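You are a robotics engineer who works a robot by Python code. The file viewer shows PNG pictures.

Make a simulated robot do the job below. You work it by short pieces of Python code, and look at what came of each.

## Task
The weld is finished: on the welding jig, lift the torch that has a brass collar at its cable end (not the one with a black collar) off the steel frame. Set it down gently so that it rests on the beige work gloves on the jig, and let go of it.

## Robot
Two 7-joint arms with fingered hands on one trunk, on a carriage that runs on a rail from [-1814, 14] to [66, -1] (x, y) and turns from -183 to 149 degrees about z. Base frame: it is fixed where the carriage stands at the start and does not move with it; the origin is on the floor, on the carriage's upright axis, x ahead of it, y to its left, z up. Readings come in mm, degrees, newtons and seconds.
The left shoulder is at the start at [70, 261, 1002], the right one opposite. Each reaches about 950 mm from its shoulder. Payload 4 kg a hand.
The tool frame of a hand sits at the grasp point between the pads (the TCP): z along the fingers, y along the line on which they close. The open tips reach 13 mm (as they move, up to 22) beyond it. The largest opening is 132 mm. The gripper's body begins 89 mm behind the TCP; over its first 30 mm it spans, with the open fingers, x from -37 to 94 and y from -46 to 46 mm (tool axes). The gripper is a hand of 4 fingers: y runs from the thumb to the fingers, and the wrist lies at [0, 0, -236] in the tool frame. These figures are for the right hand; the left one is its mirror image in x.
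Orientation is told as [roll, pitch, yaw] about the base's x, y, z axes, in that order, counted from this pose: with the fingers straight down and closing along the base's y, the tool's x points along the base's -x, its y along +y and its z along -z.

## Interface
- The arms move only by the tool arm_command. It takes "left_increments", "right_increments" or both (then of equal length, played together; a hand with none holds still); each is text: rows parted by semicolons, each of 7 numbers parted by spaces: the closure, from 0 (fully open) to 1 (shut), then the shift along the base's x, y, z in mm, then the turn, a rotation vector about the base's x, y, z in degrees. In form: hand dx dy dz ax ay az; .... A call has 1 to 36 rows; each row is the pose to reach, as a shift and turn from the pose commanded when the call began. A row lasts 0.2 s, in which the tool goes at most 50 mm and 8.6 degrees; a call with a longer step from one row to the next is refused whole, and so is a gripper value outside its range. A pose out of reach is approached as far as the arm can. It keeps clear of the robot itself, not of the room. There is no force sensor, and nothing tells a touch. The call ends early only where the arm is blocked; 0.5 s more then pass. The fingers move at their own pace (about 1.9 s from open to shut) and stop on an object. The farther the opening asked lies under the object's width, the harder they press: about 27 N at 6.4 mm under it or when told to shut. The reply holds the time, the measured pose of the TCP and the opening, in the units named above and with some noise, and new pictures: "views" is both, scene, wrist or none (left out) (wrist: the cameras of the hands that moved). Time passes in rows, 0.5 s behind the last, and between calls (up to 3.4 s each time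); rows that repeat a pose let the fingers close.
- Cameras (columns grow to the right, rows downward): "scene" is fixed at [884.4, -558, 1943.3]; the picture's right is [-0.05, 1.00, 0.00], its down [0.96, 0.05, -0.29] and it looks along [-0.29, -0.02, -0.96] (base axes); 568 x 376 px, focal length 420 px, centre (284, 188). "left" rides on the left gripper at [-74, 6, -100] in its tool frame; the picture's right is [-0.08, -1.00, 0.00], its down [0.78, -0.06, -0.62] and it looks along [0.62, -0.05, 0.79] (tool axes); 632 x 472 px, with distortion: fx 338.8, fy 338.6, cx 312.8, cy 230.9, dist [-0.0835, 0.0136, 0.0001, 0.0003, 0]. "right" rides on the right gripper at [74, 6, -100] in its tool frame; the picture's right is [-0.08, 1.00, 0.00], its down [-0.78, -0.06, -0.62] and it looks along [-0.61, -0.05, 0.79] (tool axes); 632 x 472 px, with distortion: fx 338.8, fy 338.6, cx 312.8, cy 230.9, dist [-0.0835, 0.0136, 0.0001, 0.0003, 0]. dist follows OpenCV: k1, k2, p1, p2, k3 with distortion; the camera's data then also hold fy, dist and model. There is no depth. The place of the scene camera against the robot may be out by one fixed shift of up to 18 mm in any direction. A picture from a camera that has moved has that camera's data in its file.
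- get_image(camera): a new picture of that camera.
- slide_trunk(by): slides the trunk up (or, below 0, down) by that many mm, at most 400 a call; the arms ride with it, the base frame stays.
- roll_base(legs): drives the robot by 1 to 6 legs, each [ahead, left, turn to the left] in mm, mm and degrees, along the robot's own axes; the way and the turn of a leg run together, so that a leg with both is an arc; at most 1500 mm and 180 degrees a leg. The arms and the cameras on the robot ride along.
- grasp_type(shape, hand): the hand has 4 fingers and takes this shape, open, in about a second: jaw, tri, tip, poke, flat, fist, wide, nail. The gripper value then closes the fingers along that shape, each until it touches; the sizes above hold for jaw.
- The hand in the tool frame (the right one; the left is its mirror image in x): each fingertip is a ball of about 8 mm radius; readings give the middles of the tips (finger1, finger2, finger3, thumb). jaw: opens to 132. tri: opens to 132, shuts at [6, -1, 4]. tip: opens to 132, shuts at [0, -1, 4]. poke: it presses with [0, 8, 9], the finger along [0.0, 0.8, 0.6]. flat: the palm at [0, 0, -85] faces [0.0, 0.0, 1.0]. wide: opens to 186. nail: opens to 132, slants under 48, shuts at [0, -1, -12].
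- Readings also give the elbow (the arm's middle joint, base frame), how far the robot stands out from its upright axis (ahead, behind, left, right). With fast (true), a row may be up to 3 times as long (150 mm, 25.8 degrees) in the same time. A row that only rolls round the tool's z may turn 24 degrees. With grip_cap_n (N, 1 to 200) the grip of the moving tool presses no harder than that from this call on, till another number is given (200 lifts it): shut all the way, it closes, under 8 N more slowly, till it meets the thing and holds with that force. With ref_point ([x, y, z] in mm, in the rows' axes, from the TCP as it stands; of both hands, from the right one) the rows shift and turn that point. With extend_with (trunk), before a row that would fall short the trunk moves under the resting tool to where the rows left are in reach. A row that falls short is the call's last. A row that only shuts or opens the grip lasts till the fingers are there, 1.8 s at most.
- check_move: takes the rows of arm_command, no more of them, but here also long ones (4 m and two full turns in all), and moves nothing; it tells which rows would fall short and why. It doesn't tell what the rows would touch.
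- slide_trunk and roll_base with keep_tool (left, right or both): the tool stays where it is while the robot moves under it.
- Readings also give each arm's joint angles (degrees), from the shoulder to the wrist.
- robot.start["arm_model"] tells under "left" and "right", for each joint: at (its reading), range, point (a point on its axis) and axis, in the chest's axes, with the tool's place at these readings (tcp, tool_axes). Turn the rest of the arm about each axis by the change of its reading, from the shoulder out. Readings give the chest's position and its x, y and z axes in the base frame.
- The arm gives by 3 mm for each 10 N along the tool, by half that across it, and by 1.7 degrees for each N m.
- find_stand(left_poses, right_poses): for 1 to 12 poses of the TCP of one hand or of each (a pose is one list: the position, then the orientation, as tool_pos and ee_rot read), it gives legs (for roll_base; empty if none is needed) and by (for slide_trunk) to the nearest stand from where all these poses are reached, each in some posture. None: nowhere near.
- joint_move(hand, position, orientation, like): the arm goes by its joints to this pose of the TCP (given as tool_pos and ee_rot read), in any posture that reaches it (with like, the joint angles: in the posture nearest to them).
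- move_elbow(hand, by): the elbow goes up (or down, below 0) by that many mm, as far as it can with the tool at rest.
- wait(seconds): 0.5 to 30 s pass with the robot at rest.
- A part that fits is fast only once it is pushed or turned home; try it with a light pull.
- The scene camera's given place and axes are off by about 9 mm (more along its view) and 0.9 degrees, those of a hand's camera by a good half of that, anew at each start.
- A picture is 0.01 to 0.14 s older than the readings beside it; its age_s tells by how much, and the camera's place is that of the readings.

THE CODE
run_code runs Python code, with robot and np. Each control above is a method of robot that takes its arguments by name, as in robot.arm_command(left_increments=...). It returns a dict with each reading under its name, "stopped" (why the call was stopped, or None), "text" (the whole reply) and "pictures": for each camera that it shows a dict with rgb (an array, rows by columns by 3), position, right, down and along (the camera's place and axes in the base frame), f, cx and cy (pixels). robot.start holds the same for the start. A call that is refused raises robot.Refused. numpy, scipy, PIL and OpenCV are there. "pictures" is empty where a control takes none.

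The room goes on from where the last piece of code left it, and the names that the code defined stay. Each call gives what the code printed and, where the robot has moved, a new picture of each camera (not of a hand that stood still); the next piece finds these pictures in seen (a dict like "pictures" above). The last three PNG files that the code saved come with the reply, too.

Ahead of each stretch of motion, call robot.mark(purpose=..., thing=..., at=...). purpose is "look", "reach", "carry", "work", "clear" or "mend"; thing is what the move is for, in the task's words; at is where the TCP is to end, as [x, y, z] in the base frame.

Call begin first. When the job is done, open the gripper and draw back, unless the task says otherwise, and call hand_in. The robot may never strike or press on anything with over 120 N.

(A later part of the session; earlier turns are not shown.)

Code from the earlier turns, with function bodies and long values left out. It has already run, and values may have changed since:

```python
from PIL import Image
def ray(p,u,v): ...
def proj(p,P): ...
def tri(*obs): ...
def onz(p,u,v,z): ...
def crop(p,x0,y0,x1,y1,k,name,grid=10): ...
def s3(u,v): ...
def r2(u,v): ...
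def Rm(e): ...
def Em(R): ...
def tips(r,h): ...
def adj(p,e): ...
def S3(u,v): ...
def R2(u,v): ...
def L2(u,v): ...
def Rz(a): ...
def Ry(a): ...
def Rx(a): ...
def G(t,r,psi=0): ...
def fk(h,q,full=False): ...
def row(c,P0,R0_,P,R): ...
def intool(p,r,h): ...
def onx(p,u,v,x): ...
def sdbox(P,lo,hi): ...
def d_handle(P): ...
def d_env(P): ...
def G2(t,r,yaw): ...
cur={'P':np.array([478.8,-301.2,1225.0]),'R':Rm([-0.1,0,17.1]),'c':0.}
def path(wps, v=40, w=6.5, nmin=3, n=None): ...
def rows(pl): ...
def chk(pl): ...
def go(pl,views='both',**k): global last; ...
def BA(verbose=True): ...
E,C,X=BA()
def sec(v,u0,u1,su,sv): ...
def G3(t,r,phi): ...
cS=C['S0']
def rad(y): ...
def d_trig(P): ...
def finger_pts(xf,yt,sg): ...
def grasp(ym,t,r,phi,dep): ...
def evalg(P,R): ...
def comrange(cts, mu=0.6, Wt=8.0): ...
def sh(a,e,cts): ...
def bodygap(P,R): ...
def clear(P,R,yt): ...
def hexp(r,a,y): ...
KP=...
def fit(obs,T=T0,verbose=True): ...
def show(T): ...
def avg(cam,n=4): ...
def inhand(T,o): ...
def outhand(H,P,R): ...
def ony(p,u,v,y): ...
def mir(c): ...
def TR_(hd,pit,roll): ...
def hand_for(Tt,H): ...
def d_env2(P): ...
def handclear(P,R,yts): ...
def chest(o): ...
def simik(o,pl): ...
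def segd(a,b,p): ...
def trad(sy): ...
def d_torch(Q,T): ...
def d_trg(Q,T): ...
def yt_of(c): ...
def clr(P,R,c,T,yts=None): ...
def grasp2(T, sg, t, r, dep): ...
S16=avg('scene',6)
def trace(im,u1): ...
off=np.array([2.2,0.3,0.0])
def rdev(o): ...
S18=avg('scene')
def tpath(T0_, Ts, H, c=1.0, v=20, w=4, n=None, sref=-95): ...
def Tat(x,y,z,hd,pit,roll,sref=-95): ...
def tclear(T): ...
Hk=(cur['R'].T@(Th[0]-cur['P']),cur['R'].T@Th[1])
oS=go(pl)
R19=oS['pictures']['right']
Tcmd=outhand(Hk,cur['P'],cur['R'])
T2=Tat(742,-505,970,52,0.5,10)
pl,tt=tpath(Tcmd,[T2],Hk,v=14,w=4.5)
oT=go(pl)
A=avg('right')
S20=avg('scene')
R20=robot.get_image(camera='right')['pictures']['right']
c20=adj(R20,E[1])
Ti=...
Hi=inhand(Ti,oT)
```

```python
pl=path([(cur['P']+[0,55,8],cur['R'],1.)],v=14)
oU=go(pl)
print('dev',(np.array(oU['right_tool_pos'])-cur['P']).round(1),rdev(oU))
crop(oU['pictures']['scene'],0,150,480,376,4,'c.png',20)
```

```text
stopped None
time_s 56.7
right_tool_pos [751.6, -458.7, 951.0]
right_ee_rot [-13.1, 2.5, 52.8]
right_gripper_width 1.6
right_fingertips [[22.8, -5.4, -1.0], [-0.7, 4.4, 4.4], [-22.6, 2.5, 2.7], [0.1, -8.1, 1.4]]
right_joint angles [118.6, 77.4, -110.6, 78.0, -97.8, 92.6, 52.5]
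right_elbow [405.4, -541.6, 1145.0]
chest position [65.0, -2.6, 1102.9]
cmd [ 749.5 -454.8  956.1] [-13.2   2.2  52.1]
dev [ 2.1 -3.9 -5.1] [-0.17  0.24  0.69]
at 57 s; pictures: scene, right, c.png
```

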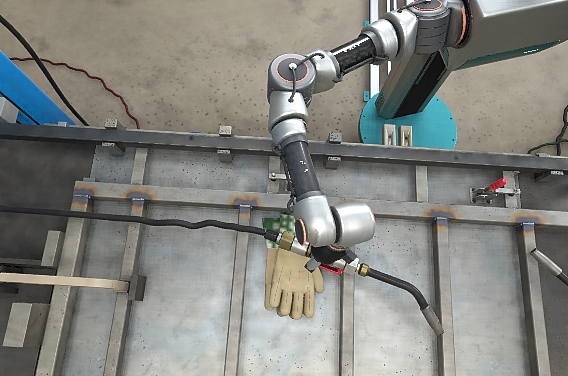

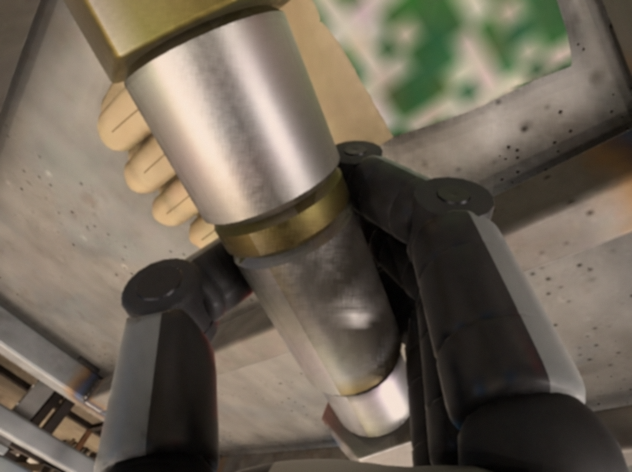

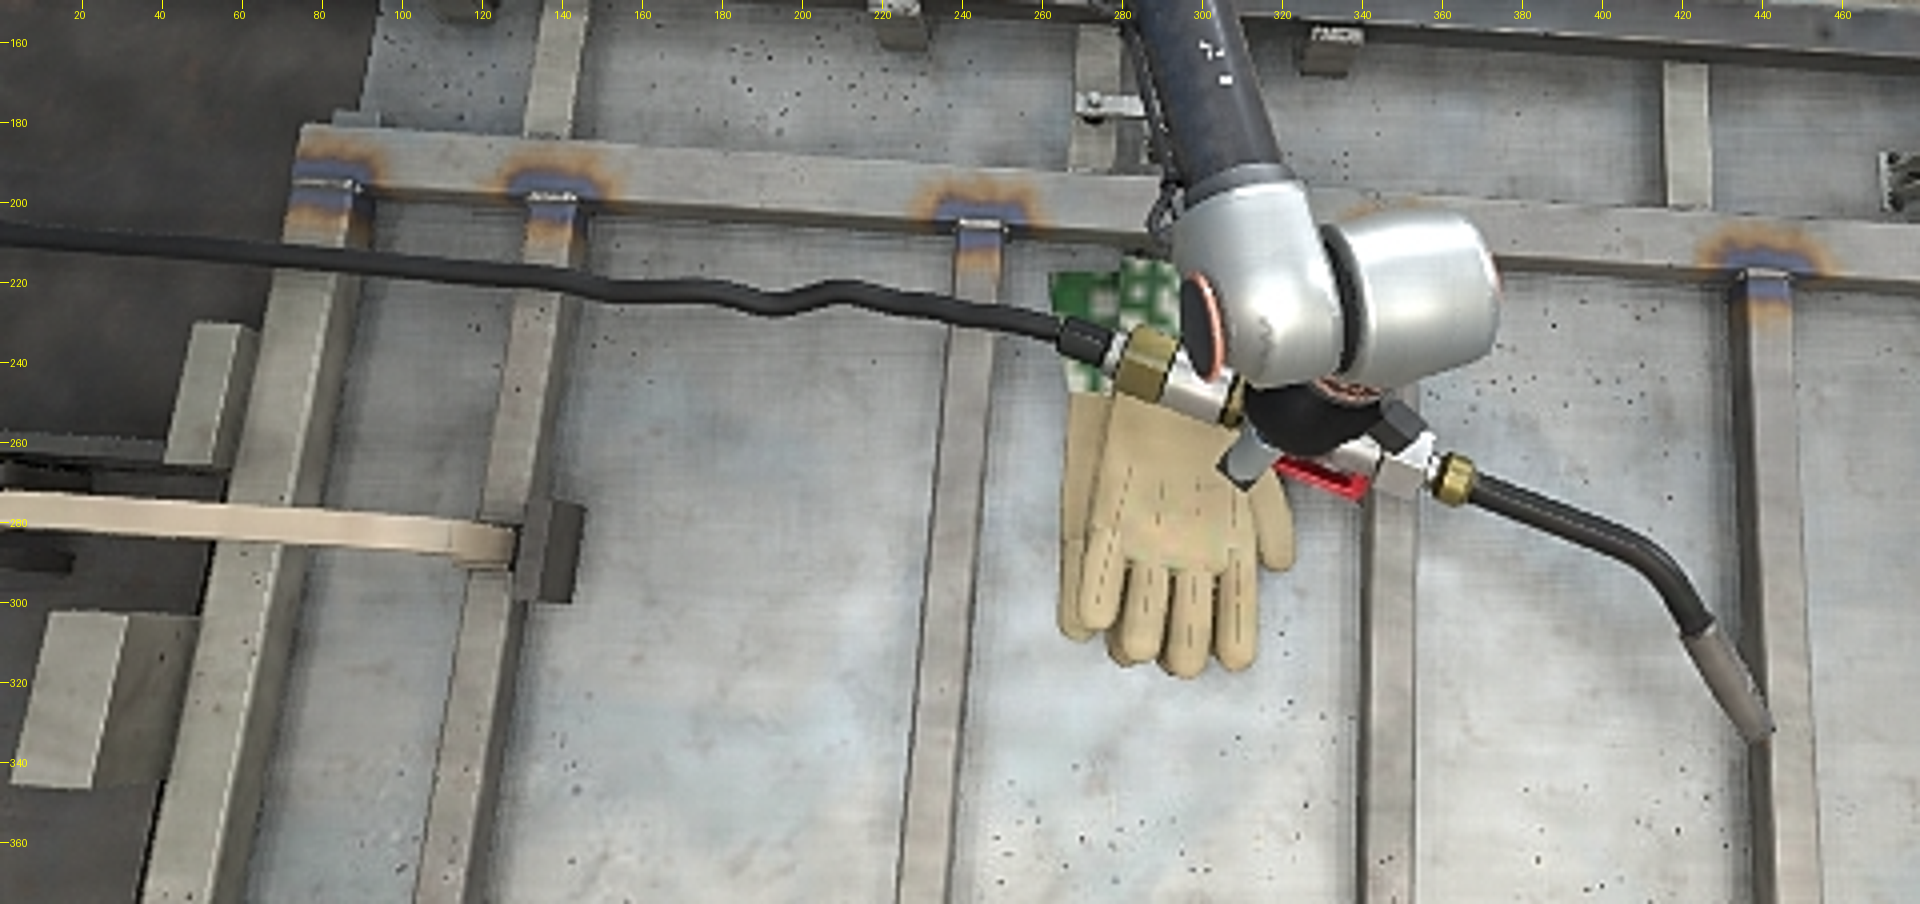

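```python
relief=np.array([701,-579,977.])
def turn_about(P,R,c,a,shift): return c+Rz(a)@(P-c)+shift,Rz(a)@R
Pn,Rn=turn_about(cur['P'],cur['R'],relief,-10,np.array([-6,-30,0.]))
pl=path([(cur['P']+[0,-14,0],cur['R'],1.),(Pn,Rn,1.)],v=11,w=3)
print(Pn)
oV=go(pl)
print('dev',(np.array(oV['right_tool_pos'])-cur['P']).round(1),rdev(oV))
crop(oV['pictures']['scene'],0,150,480,376,4,'c.png',20)
```

```text
[ 764.33029485 -495.13707951  956.10953722]
stopped None
time_s 59.0
right_tool_pos [765.6, -495.6, 955.0]
right_ee_rot [-13.3, 2.7, 42.5]
right_gripper_width 0.2
right_fingertips [[22.9, -7.1, -1.7], [-0.7, 4.4, 4.4], [-22.6, 2.5, 2.7], [0.3, -6.4, 1.8]]
right_joint angles [117.3, 75.4, -109.9, 69.1, -98.9, 93.4, 55.6]
right_elbow [420.2, -532.7, 1147.4]
chest position [64.0, -0.4, 1102.4]
cmd [ 764.3 -495.1  956.1] [-13.2   2.2  42.1]
dev [ 1.3 -0.5 -1.1] [-0.41  0.28  0.4 ]
at 59 s; pictures: scene, right, c.png
```

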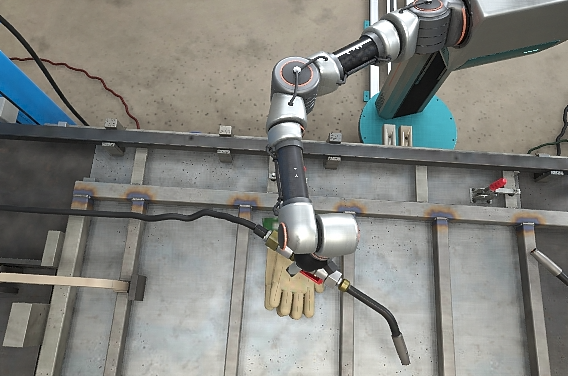

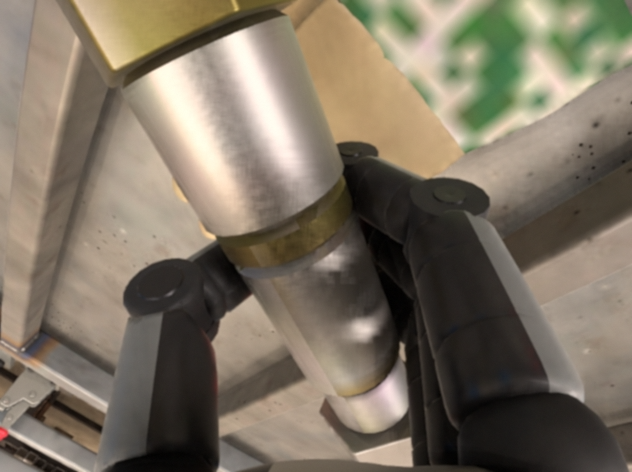

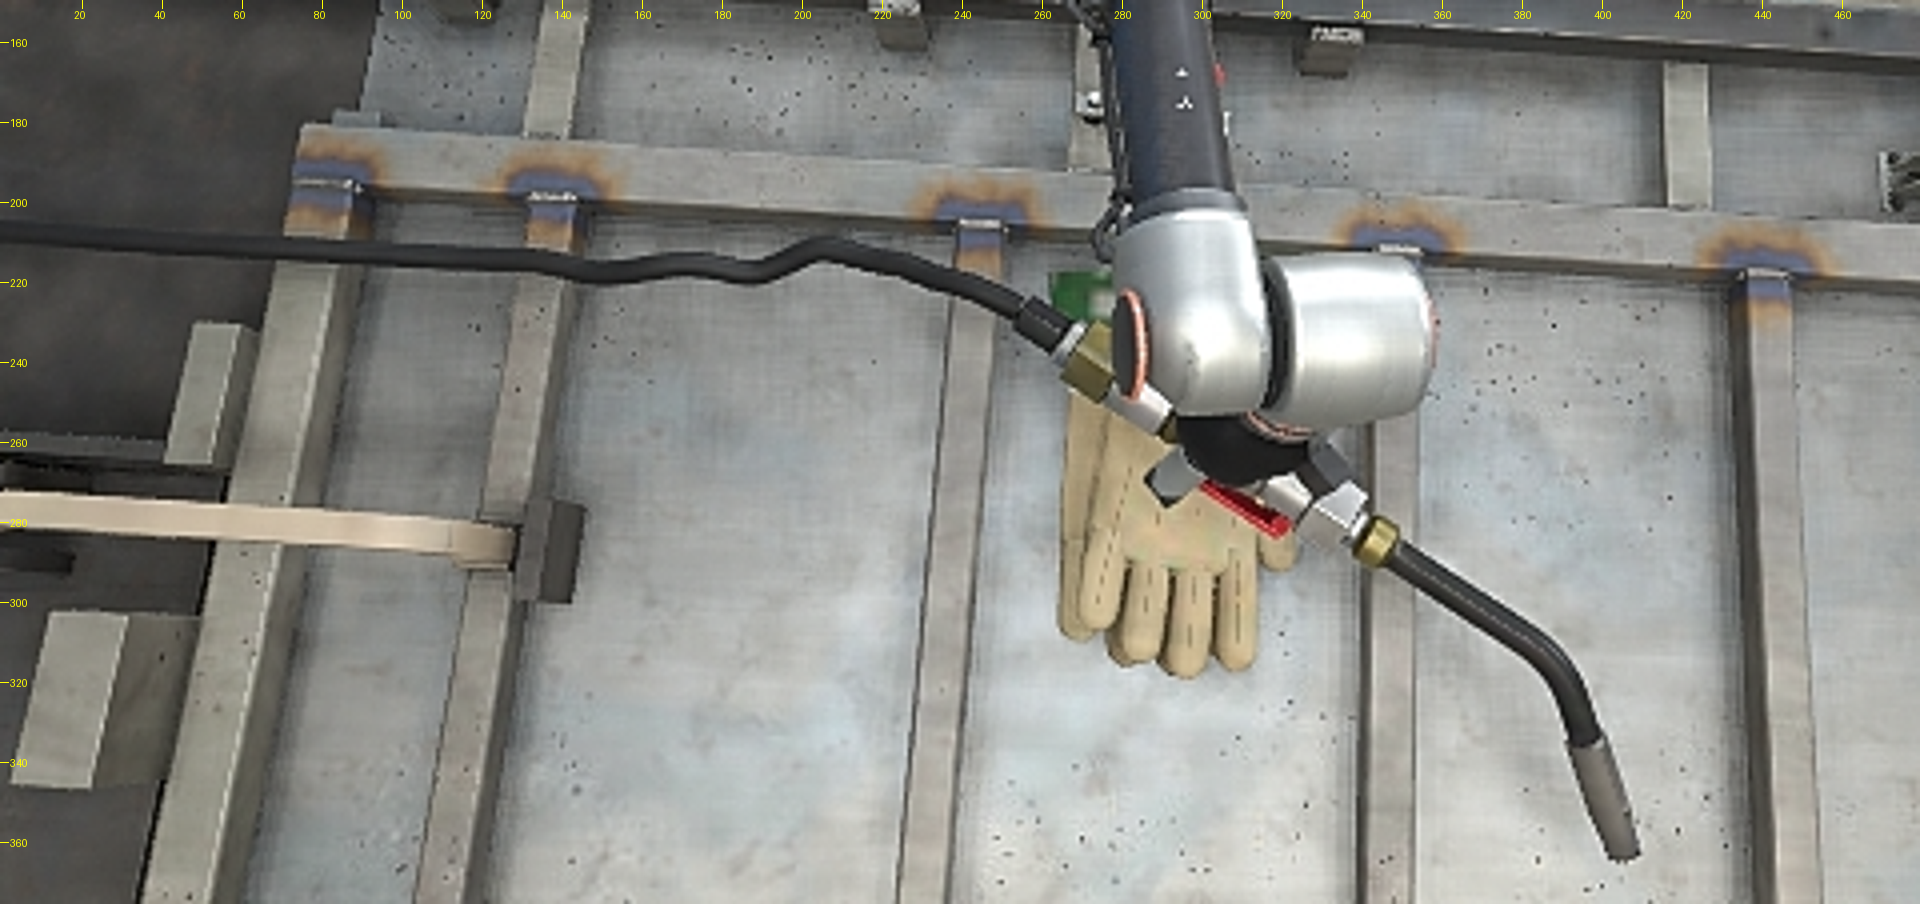

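```python
A=avg('right');S21=avg('scene');R21=robot.get_image(camera='right')['pictures']['right'];c21=adj(R21,E[1])
crop(A,40,0,340,130,5,'a.png');crop(A,290,350,450,472,8,'b.png')
crop(S21,220,205,430,376,7,'c.png')
```

```text
at 59 s; pictures: a.png, b.png, c.png
```

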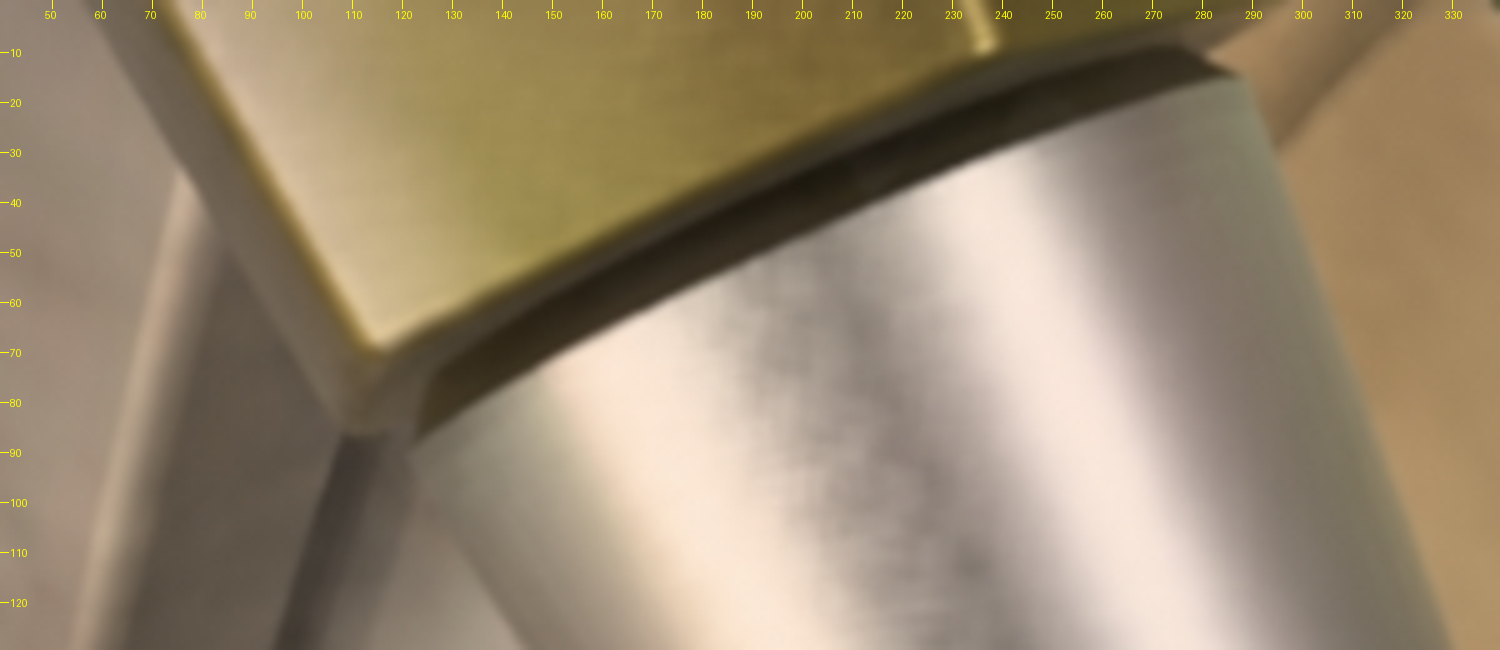

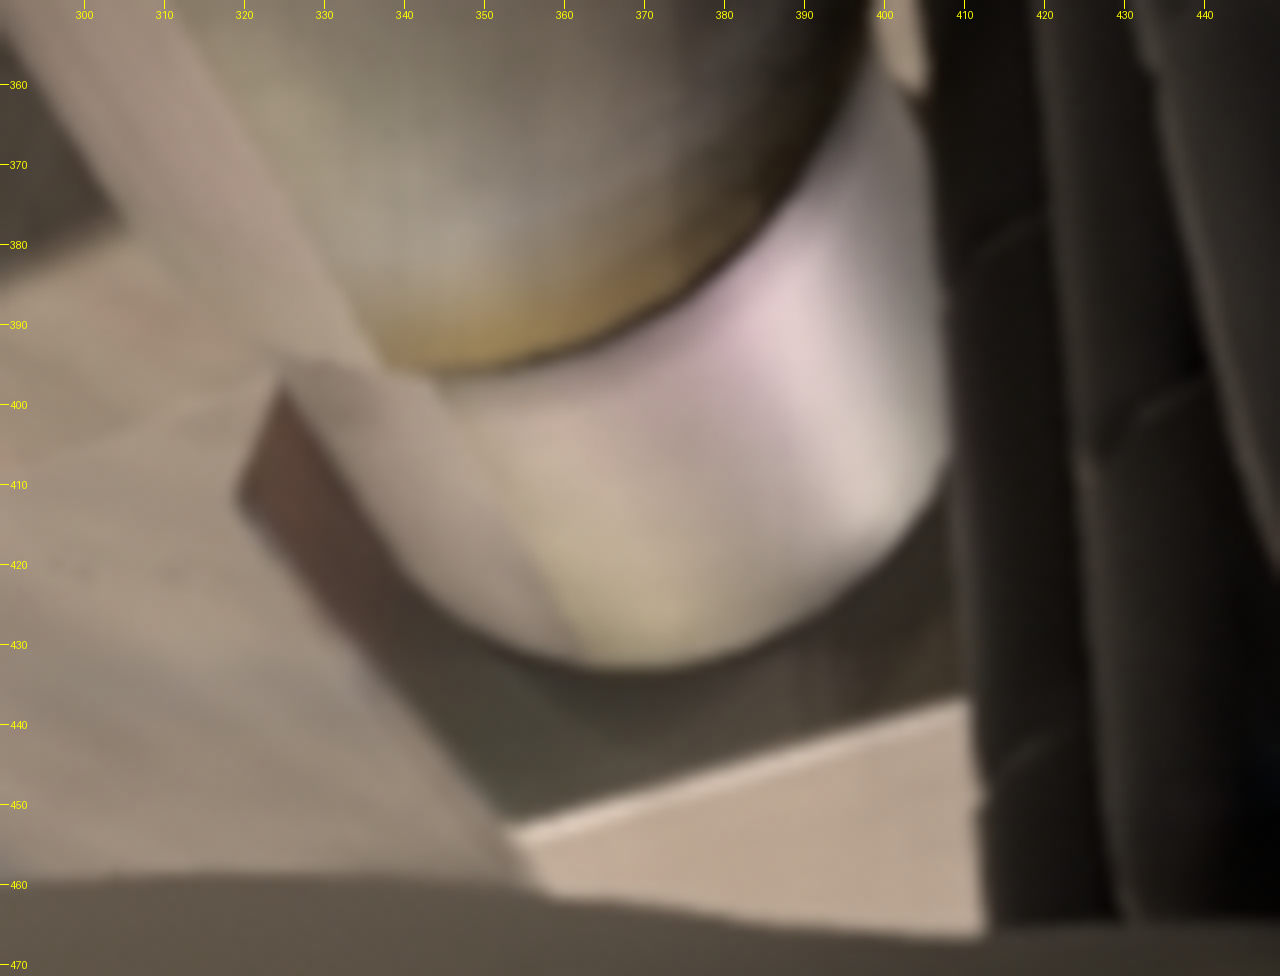

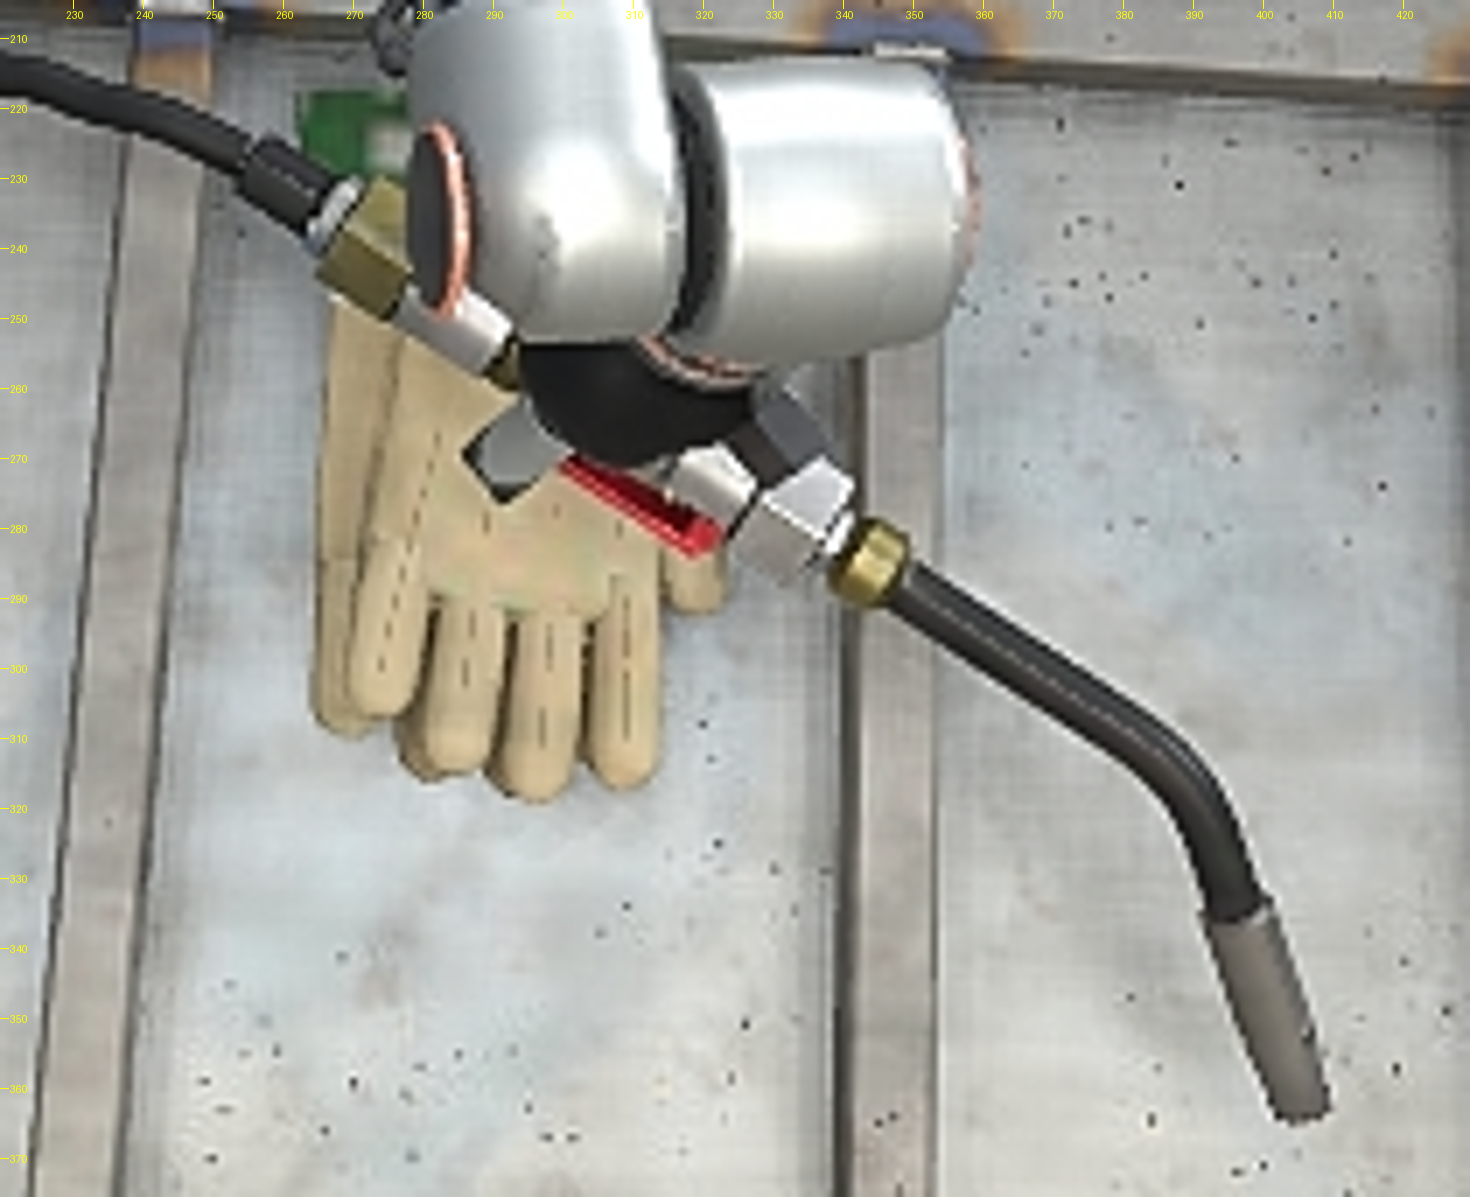

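```python
Tj=fit([('colD',c21,110,84,5),('colA',c21,115,69,4),('colB',c21,237,9,4),('blkD',c21,319,411,2),('blkA',c21,353.5,454.5,2),
('nut',cS,343.7,285,1),('tip',cS,405.3,363,1),('nozb',cS,396,334.7,1),('bend',cS,379,307.5,2),('relief',cS,255.5,227.7,2),('col',cS,273,240,2)],Tat(755,-490,980,60,0,40))
Hj=inhand(Tj,oV);print(Hj[0].round(1),Hj[1].round(2))
print(((tips(oV,'right')-Tj[0])@Tj[1]).round(1))
print('axis at tool x=0',(Hj[0]-Hj[1][:,1]*Hj[0][0]/Hj[1][0,1]).round(1))
print(Rm(oV['right_ee_rot']).round(2))
```

```text
res [ 0.2  0.5  0.2  0.   0.3  0.1 -0.9  0.5 -0.  -0.2 -1.2 -1.  -0.6 -0.6
  0.1 -0.8  2.7  1.7 -1.  -0.3 -0.5 -0.5]
heading 60.2 pitch 0.7 roll 39.8 {'relief': [695.0, -608.0, 985.0], 'col': [720.0, -564.0, 985.0], 'nut': [814.0, -400.0, 988.0], 'bend': [867.0, -307.0, 989.0], 'tip': [976.0, -250.0, 936.0]} block [ 799.1 -425.3  987.3]
[-81.5  23.4 -42.9] [[-0.27 -0.95 -0.15]
 [-0.57  0.28 -0.77]
 [ 0.78 -0.13 -0.61]]
[[  21.  -113.1  -17.2]
 [  25.7  -88.2  -26.4]
 [  31.3  -67.7  -20.6]
 [  29.5  -91.9  -16.6]]
axis at tool x=0 [  0.   -0.8 -32.1]
[[-0.74 -0.67  0.12]
 [-0.67  0.71 -0.2 ]
 [ 0.05 -0.23 -0.97]]
at 59 s; pictures: none, as the robot has not moved
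```

```python
pl=path([(cur['P']+[-8,50,2],cur['R'],1.)],v=12)
oW=go(pl)
print('dev',(np.array(oW['right_tool_pos'])-cur['P']).round(1),rdev(oW))
crop(oW['pictures']['scene'],0,150,480,376,4,'c.png',20)
```

```text
stopped None
time_s 60.9
right_tool_pos [758.6, -448.1, 956.6]
right_ee_rot [-13.2, 2.5, 43.1]
right_gripper_width 0.0
right_fingertips [[22.9, -7.1, -1.7], [-0.7, 4.4, 4.4], [-22.5, 3.5, 4.2], [-0.1, -6.6, 2.0]]
right_joint angles [118.0, 74.1, -110.9, 75.7, -97.4, 94.1, 62.8]
right_elbow [426.5, -530.5, 1157.5]
chest position [65.6, -2.0, 1103.2]
cmd [ 756.3 -445.1  958.1] [-13.2   2.2  42.1]
dev [ 2.3 -3.  -1.5] [-0.2   0.19  0.99]
at 61 s; pictures: scene, right, c.png
```

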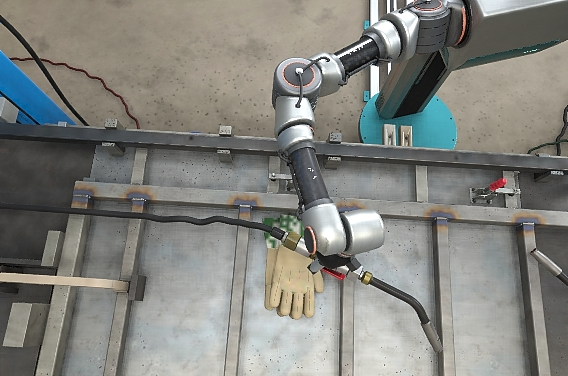

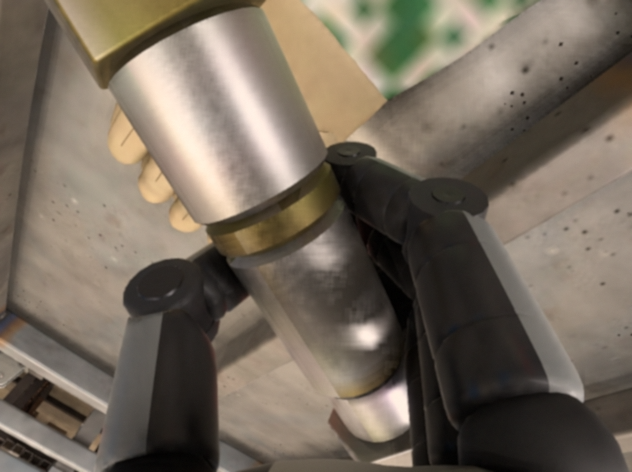

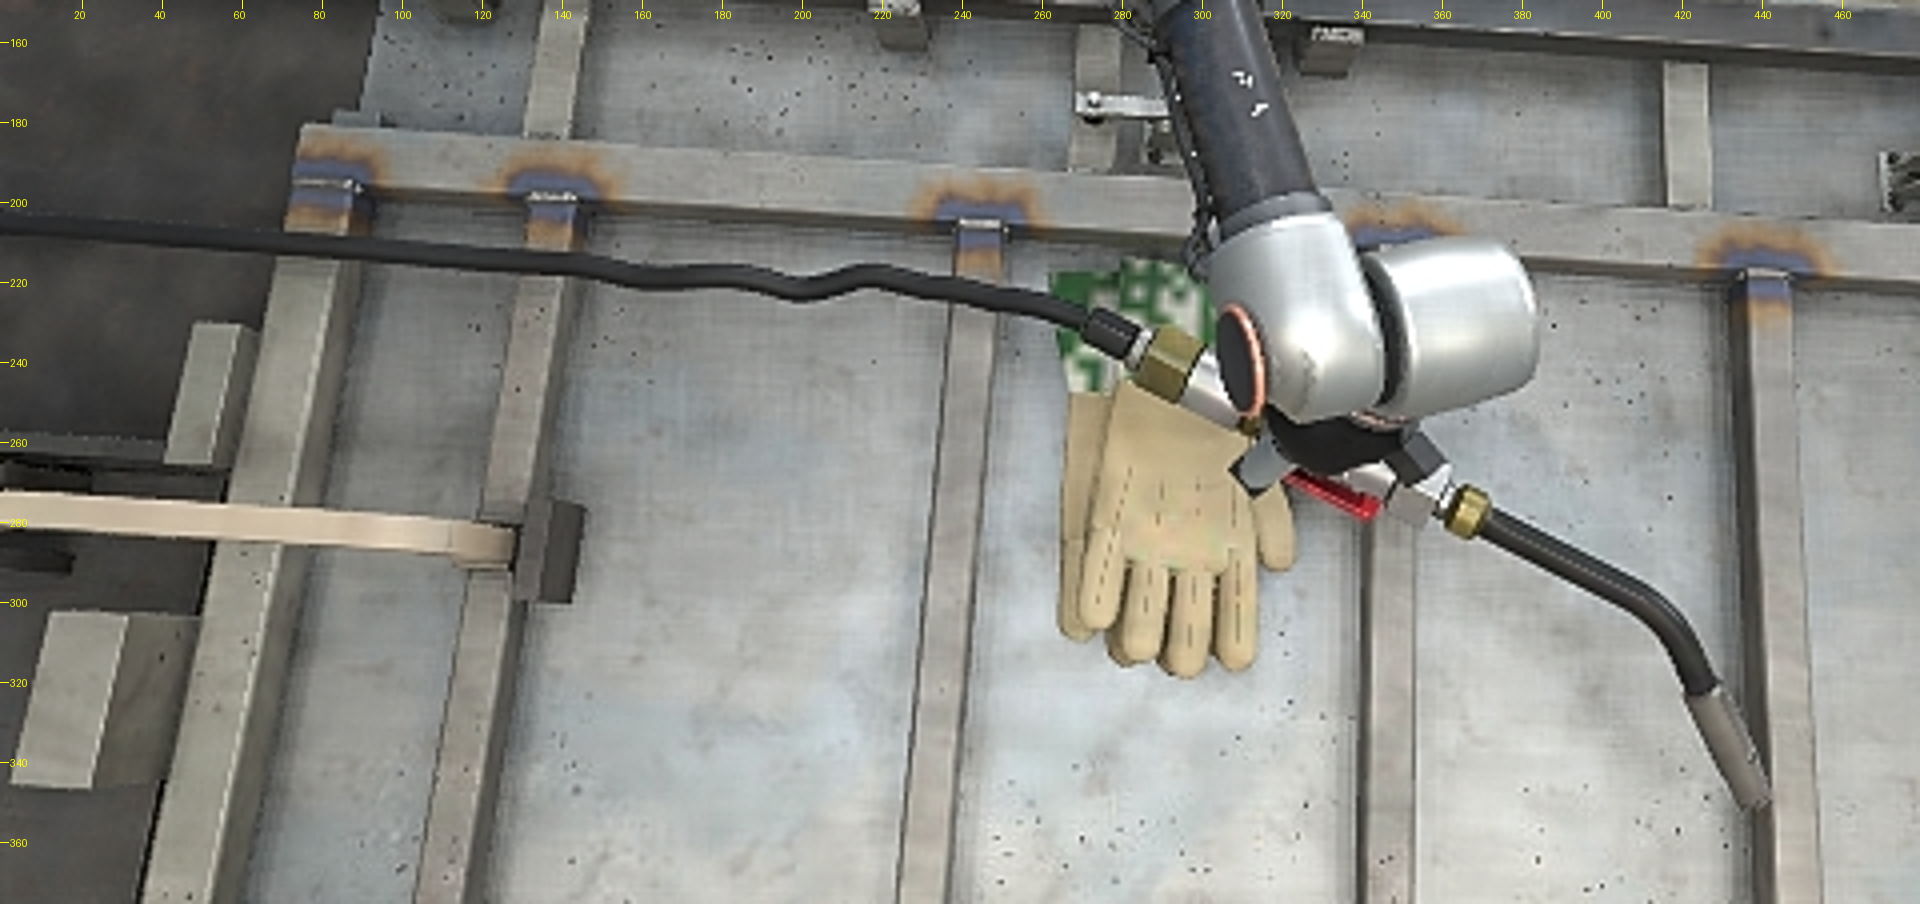

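```python
import inspect
sc=avg('scene',6);pr=robot.get_image(camera='right');rp=pr['pictures']['right'];rr=avg('right',4)
Image.fromarray(sc).resize((1136,752),Image.BICUBIC).save('s_full.png')
crop(sc,190,80,440,290,5,'s_crop.png',grid=20)
Image.fromarray(rr).resize((1264,944),Image.BICUBIC).save('r_full.png')
Tn=outhand(Hj,np.array(oW['right_tool_pos']),Rm(oW['right_ee_rot']));show(Tn)
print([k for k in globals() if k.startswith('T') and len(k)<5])
```

```text
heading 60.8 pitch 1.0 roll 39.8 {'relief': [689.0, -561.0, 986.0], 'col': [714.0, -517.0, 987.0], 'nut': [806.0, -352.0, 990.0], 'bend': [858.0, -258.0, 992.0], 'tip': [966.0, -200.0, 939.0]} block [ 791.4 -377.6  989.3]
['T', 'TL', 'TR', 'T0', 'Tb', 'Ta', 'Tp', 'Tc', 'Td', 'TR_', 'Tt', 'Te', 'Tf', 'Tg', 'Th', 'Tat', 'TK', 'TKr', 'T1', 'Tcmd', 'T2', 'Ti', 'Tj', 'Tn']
at 61 s; pictures: s_full.png, s_crop.png, r_full.png
```

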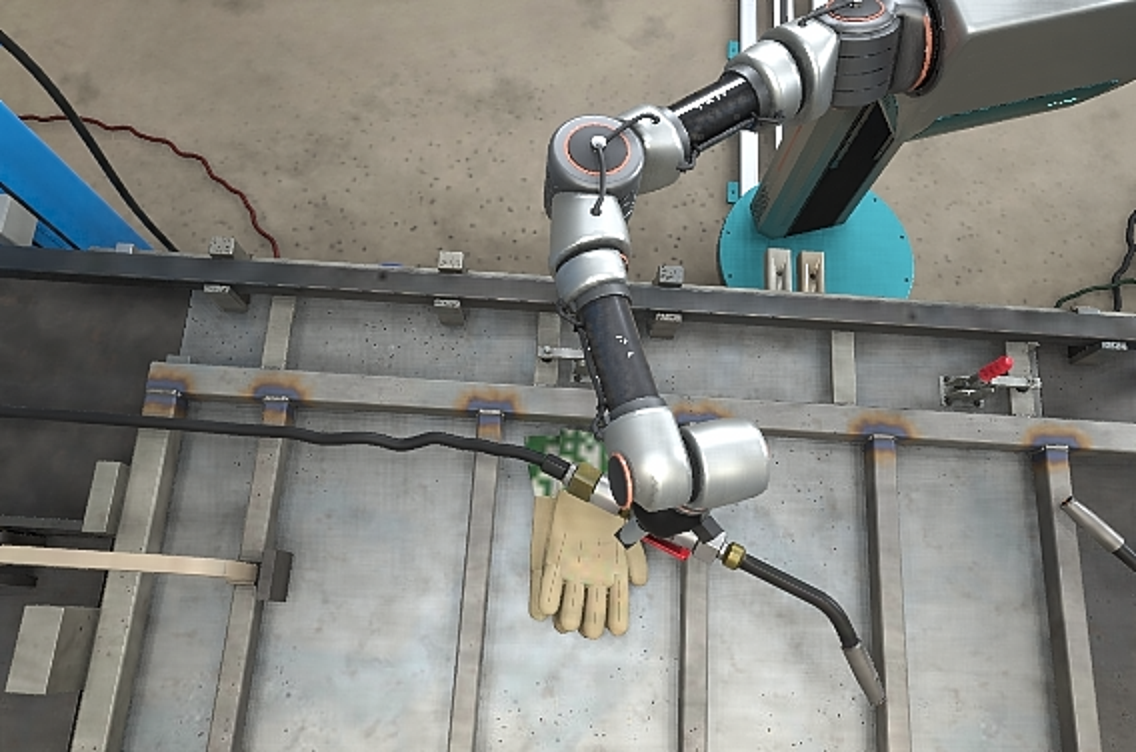

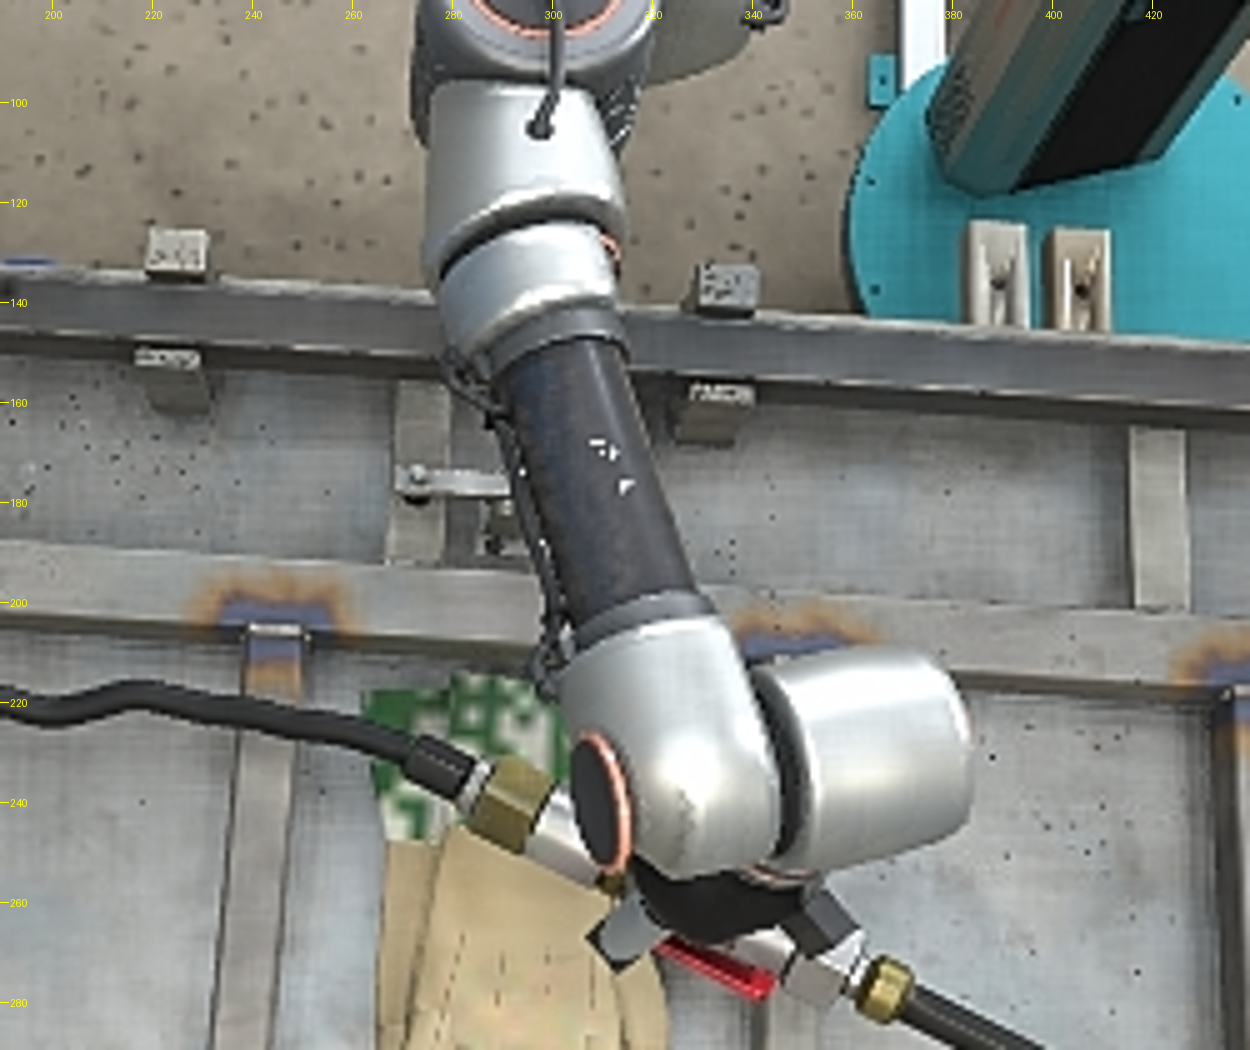

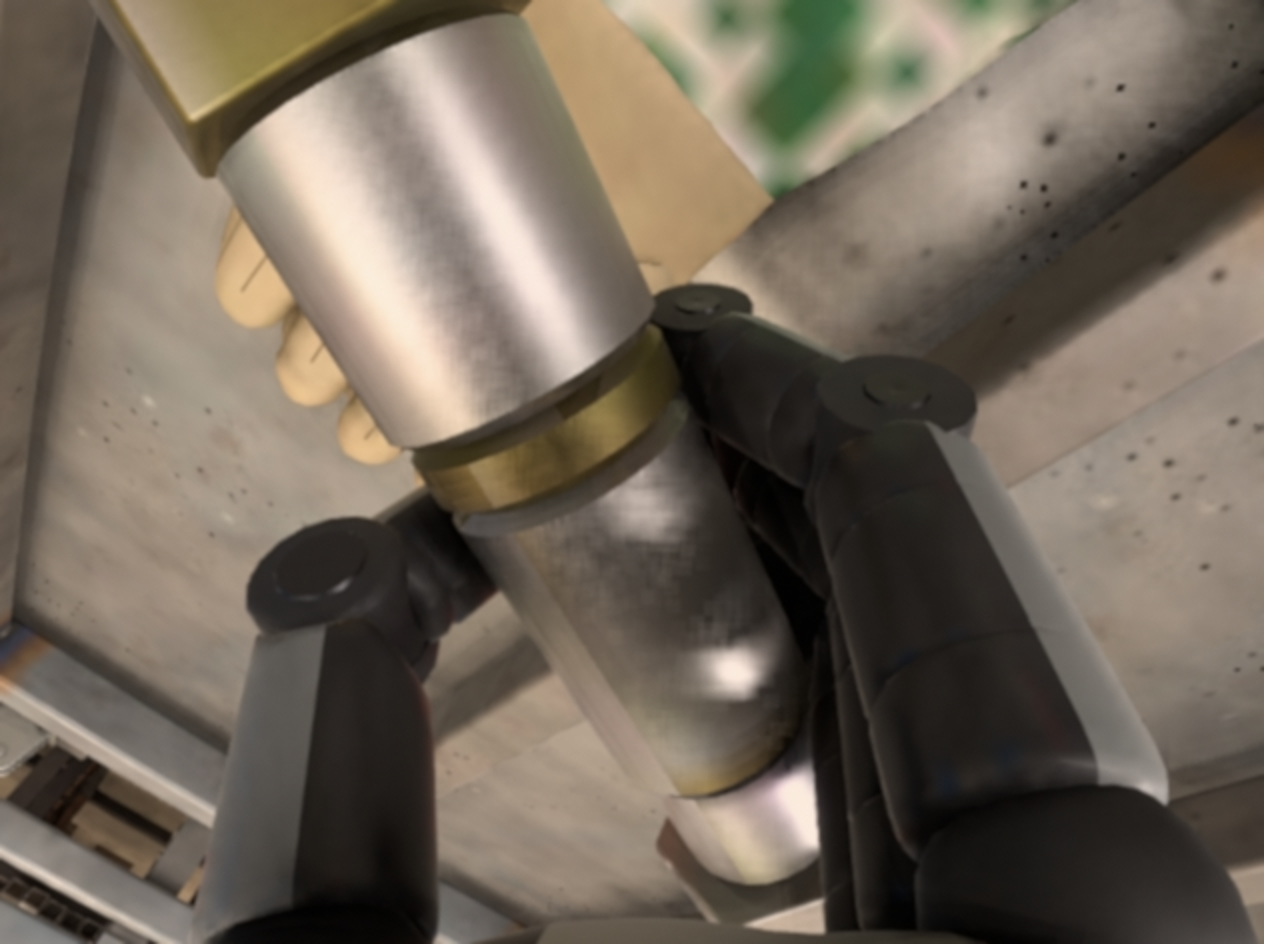

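```python
cR=adj(rp,E[1])
crop(sc,255,205,385,300,9,'a.png',grid=10)
crop(sc,385,280,465,365,10,'b.png',grid=10)
crop(rr,60,0,440,300,3,'c.png',grid=20)
for k in ['relief','col','nut','nozb','tip','colA','colB','colD','blkA','blkB','blkD']:
    p=Tn[0]+Tn[1]@np.array(KP[k],float);print(k,proj(cS,p)[0].round(1),proj(cR,p)[0].round(1))
```

```text
relief [273.7 225.7] [-214.2 -729.4]
col [292.3 237.2] [146.5 -34. ]
nut [363.9 281.4] [388.7 445. ]
nozb [418.3 330.7] [405.5 505.2]
tip [426.9 359.1] [378.3 481.6]
colA [297.7 240.5] [98.8 74.2]
colB [302.4 233.3] [218.7  14.8]
colD [293.5 248. ] [97.9 90.1]
blkA [348.3 271.8] [344.1 455.7]
blkB [352.6 263.8] [407.3 436.3]
blkD [343.3 279.4] [309.  413.4]
at 61 s; pictures: a.png, b.png, c.png
```

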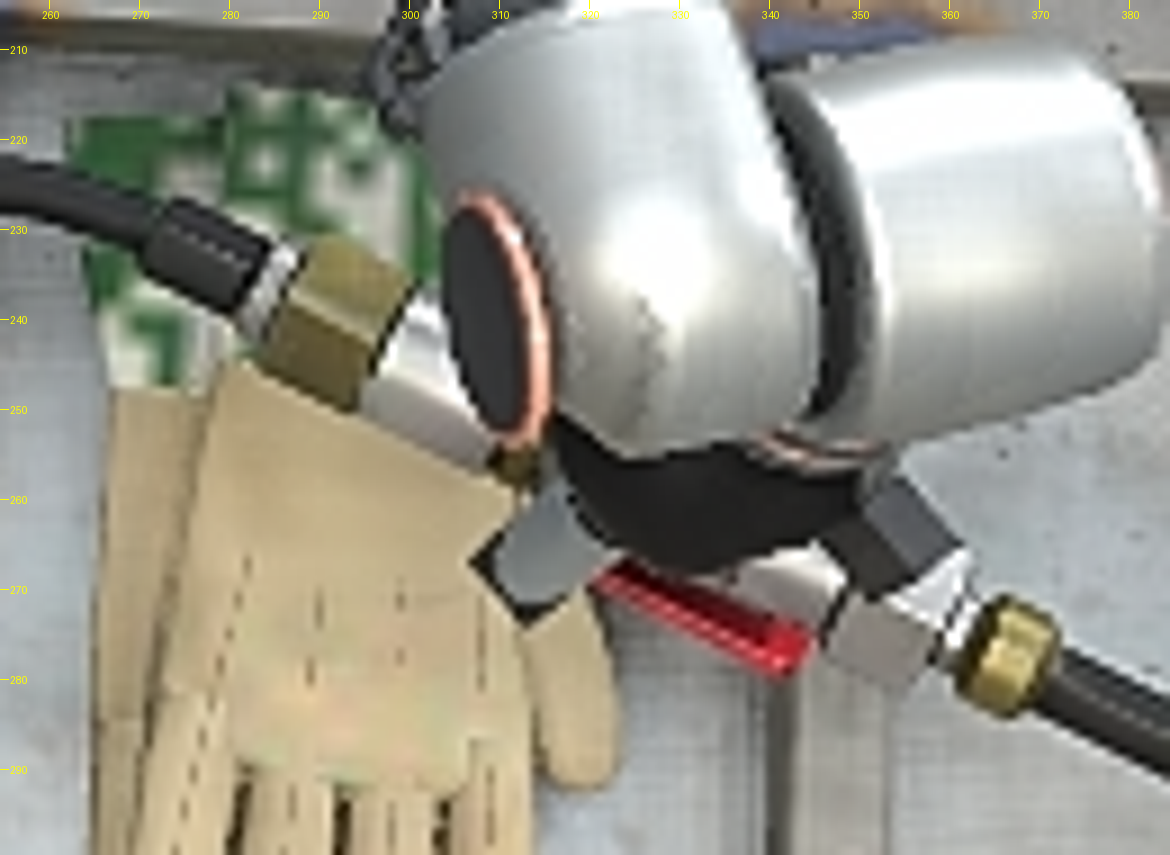

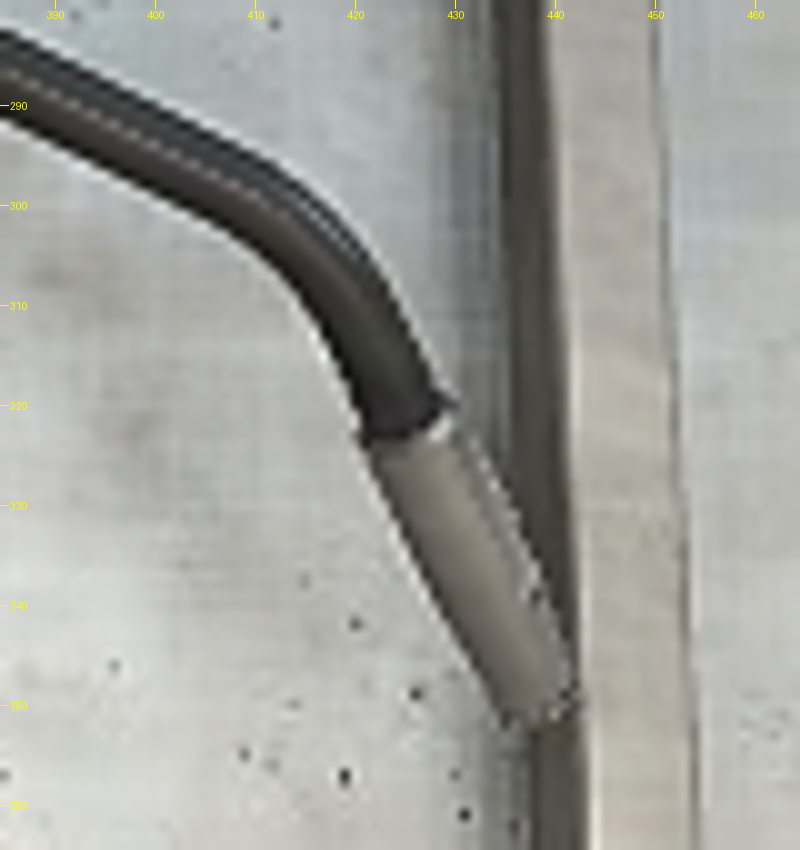

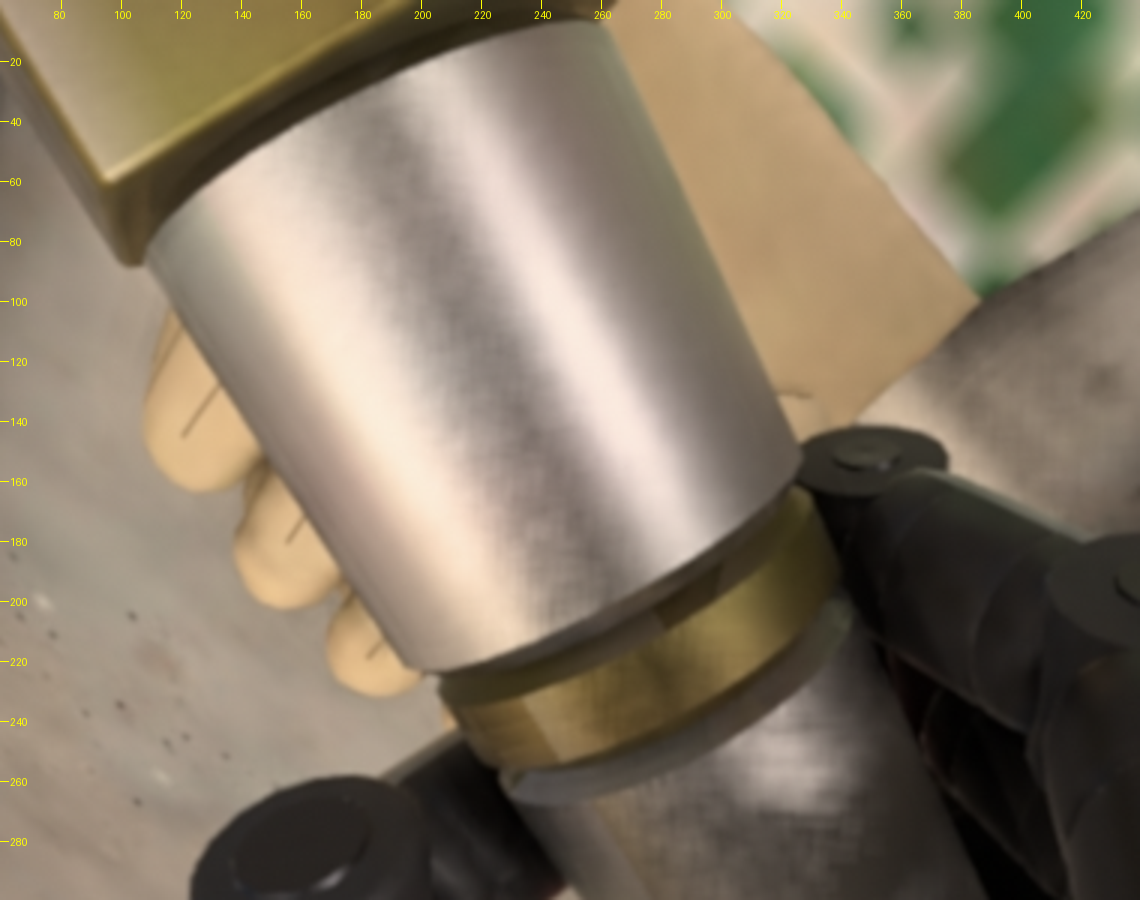

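```python
obs=[('relief',cS,272.3,230.0,1),('col',cS,291.7,240.5,1),('nut',cS,366.4,277.5,.7),('nozb',cS,425,321.8,1),('tip',cS,438.3,349.3,.7),
('colA',cS,296.4,243.7,1),('colB',cS,301,236,1),('colD',cS,293.3,250.3,1),('blkD',cS,345,276,1.5),
('colA',cR,95.5,60,3),('colD',cR,104.5,87.5,3)]
Tk=fit(obs,Tn)
Hk=inhand(Tk,oW);print(Hk)
for s in [-120,-90,-60]: print(s,(Hk[0]+Hk[1]@[0,s,0]).round(1))
print('trig end in tool',(Hk[0]+Hk[1]@np.array(KP['trig'],float)).round(1))
print(clr(np.array(oW['right_tool_pos']),Rm(oW['right_ee_rot']),1,Tk,yts=[-7,4,3.5,-6.6]))
```

```text
res [-1.  -0.3 -1.1 -1.2 -1.1 -1.   0.8 -0.2 -0.1  0.4 -1.  -1.5 -1.2 -1.4
 -1.  -0.3 -0.3  0.5  0.2  1.2  0.4  0.4]
heading 65.3 pitch 5.4 roll 42.2 {'relief': [696.0, -566.0, 975.0], 'col': [717.0, -520.0, 980.0], 'nut': [796.0, -349.0, 998.0], 'bend': [841.0, -253.0, 1008.0], 'tip': [943.0, -181.0, 960.0]} block [ 783.9 -376.1  994.8]
(array([-76.4438894 ,  28.82100349, -50.60124961]), array([[-0.36728904, -0.91683619, -0.15655724],
       [-0.49554772,  0.33533667, -0.80123765],
       [ 0.78710306, -0.21670422, -0.57750157]]))
-120 [ 33.6 -11.4 -24.6]
-90 [  6.1  -1.4 -31.1]
-60 [-21.4   8.7 -37.6]
trig end in tool [-10.6 -12.9 -10.6]
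('env', [51, 48, 44, 49], 'torch', [2, 2, -3, -2], 'trig', 0, 'body', 115, 28)
at 61 s; pictures: none, as the robot has not moved
```

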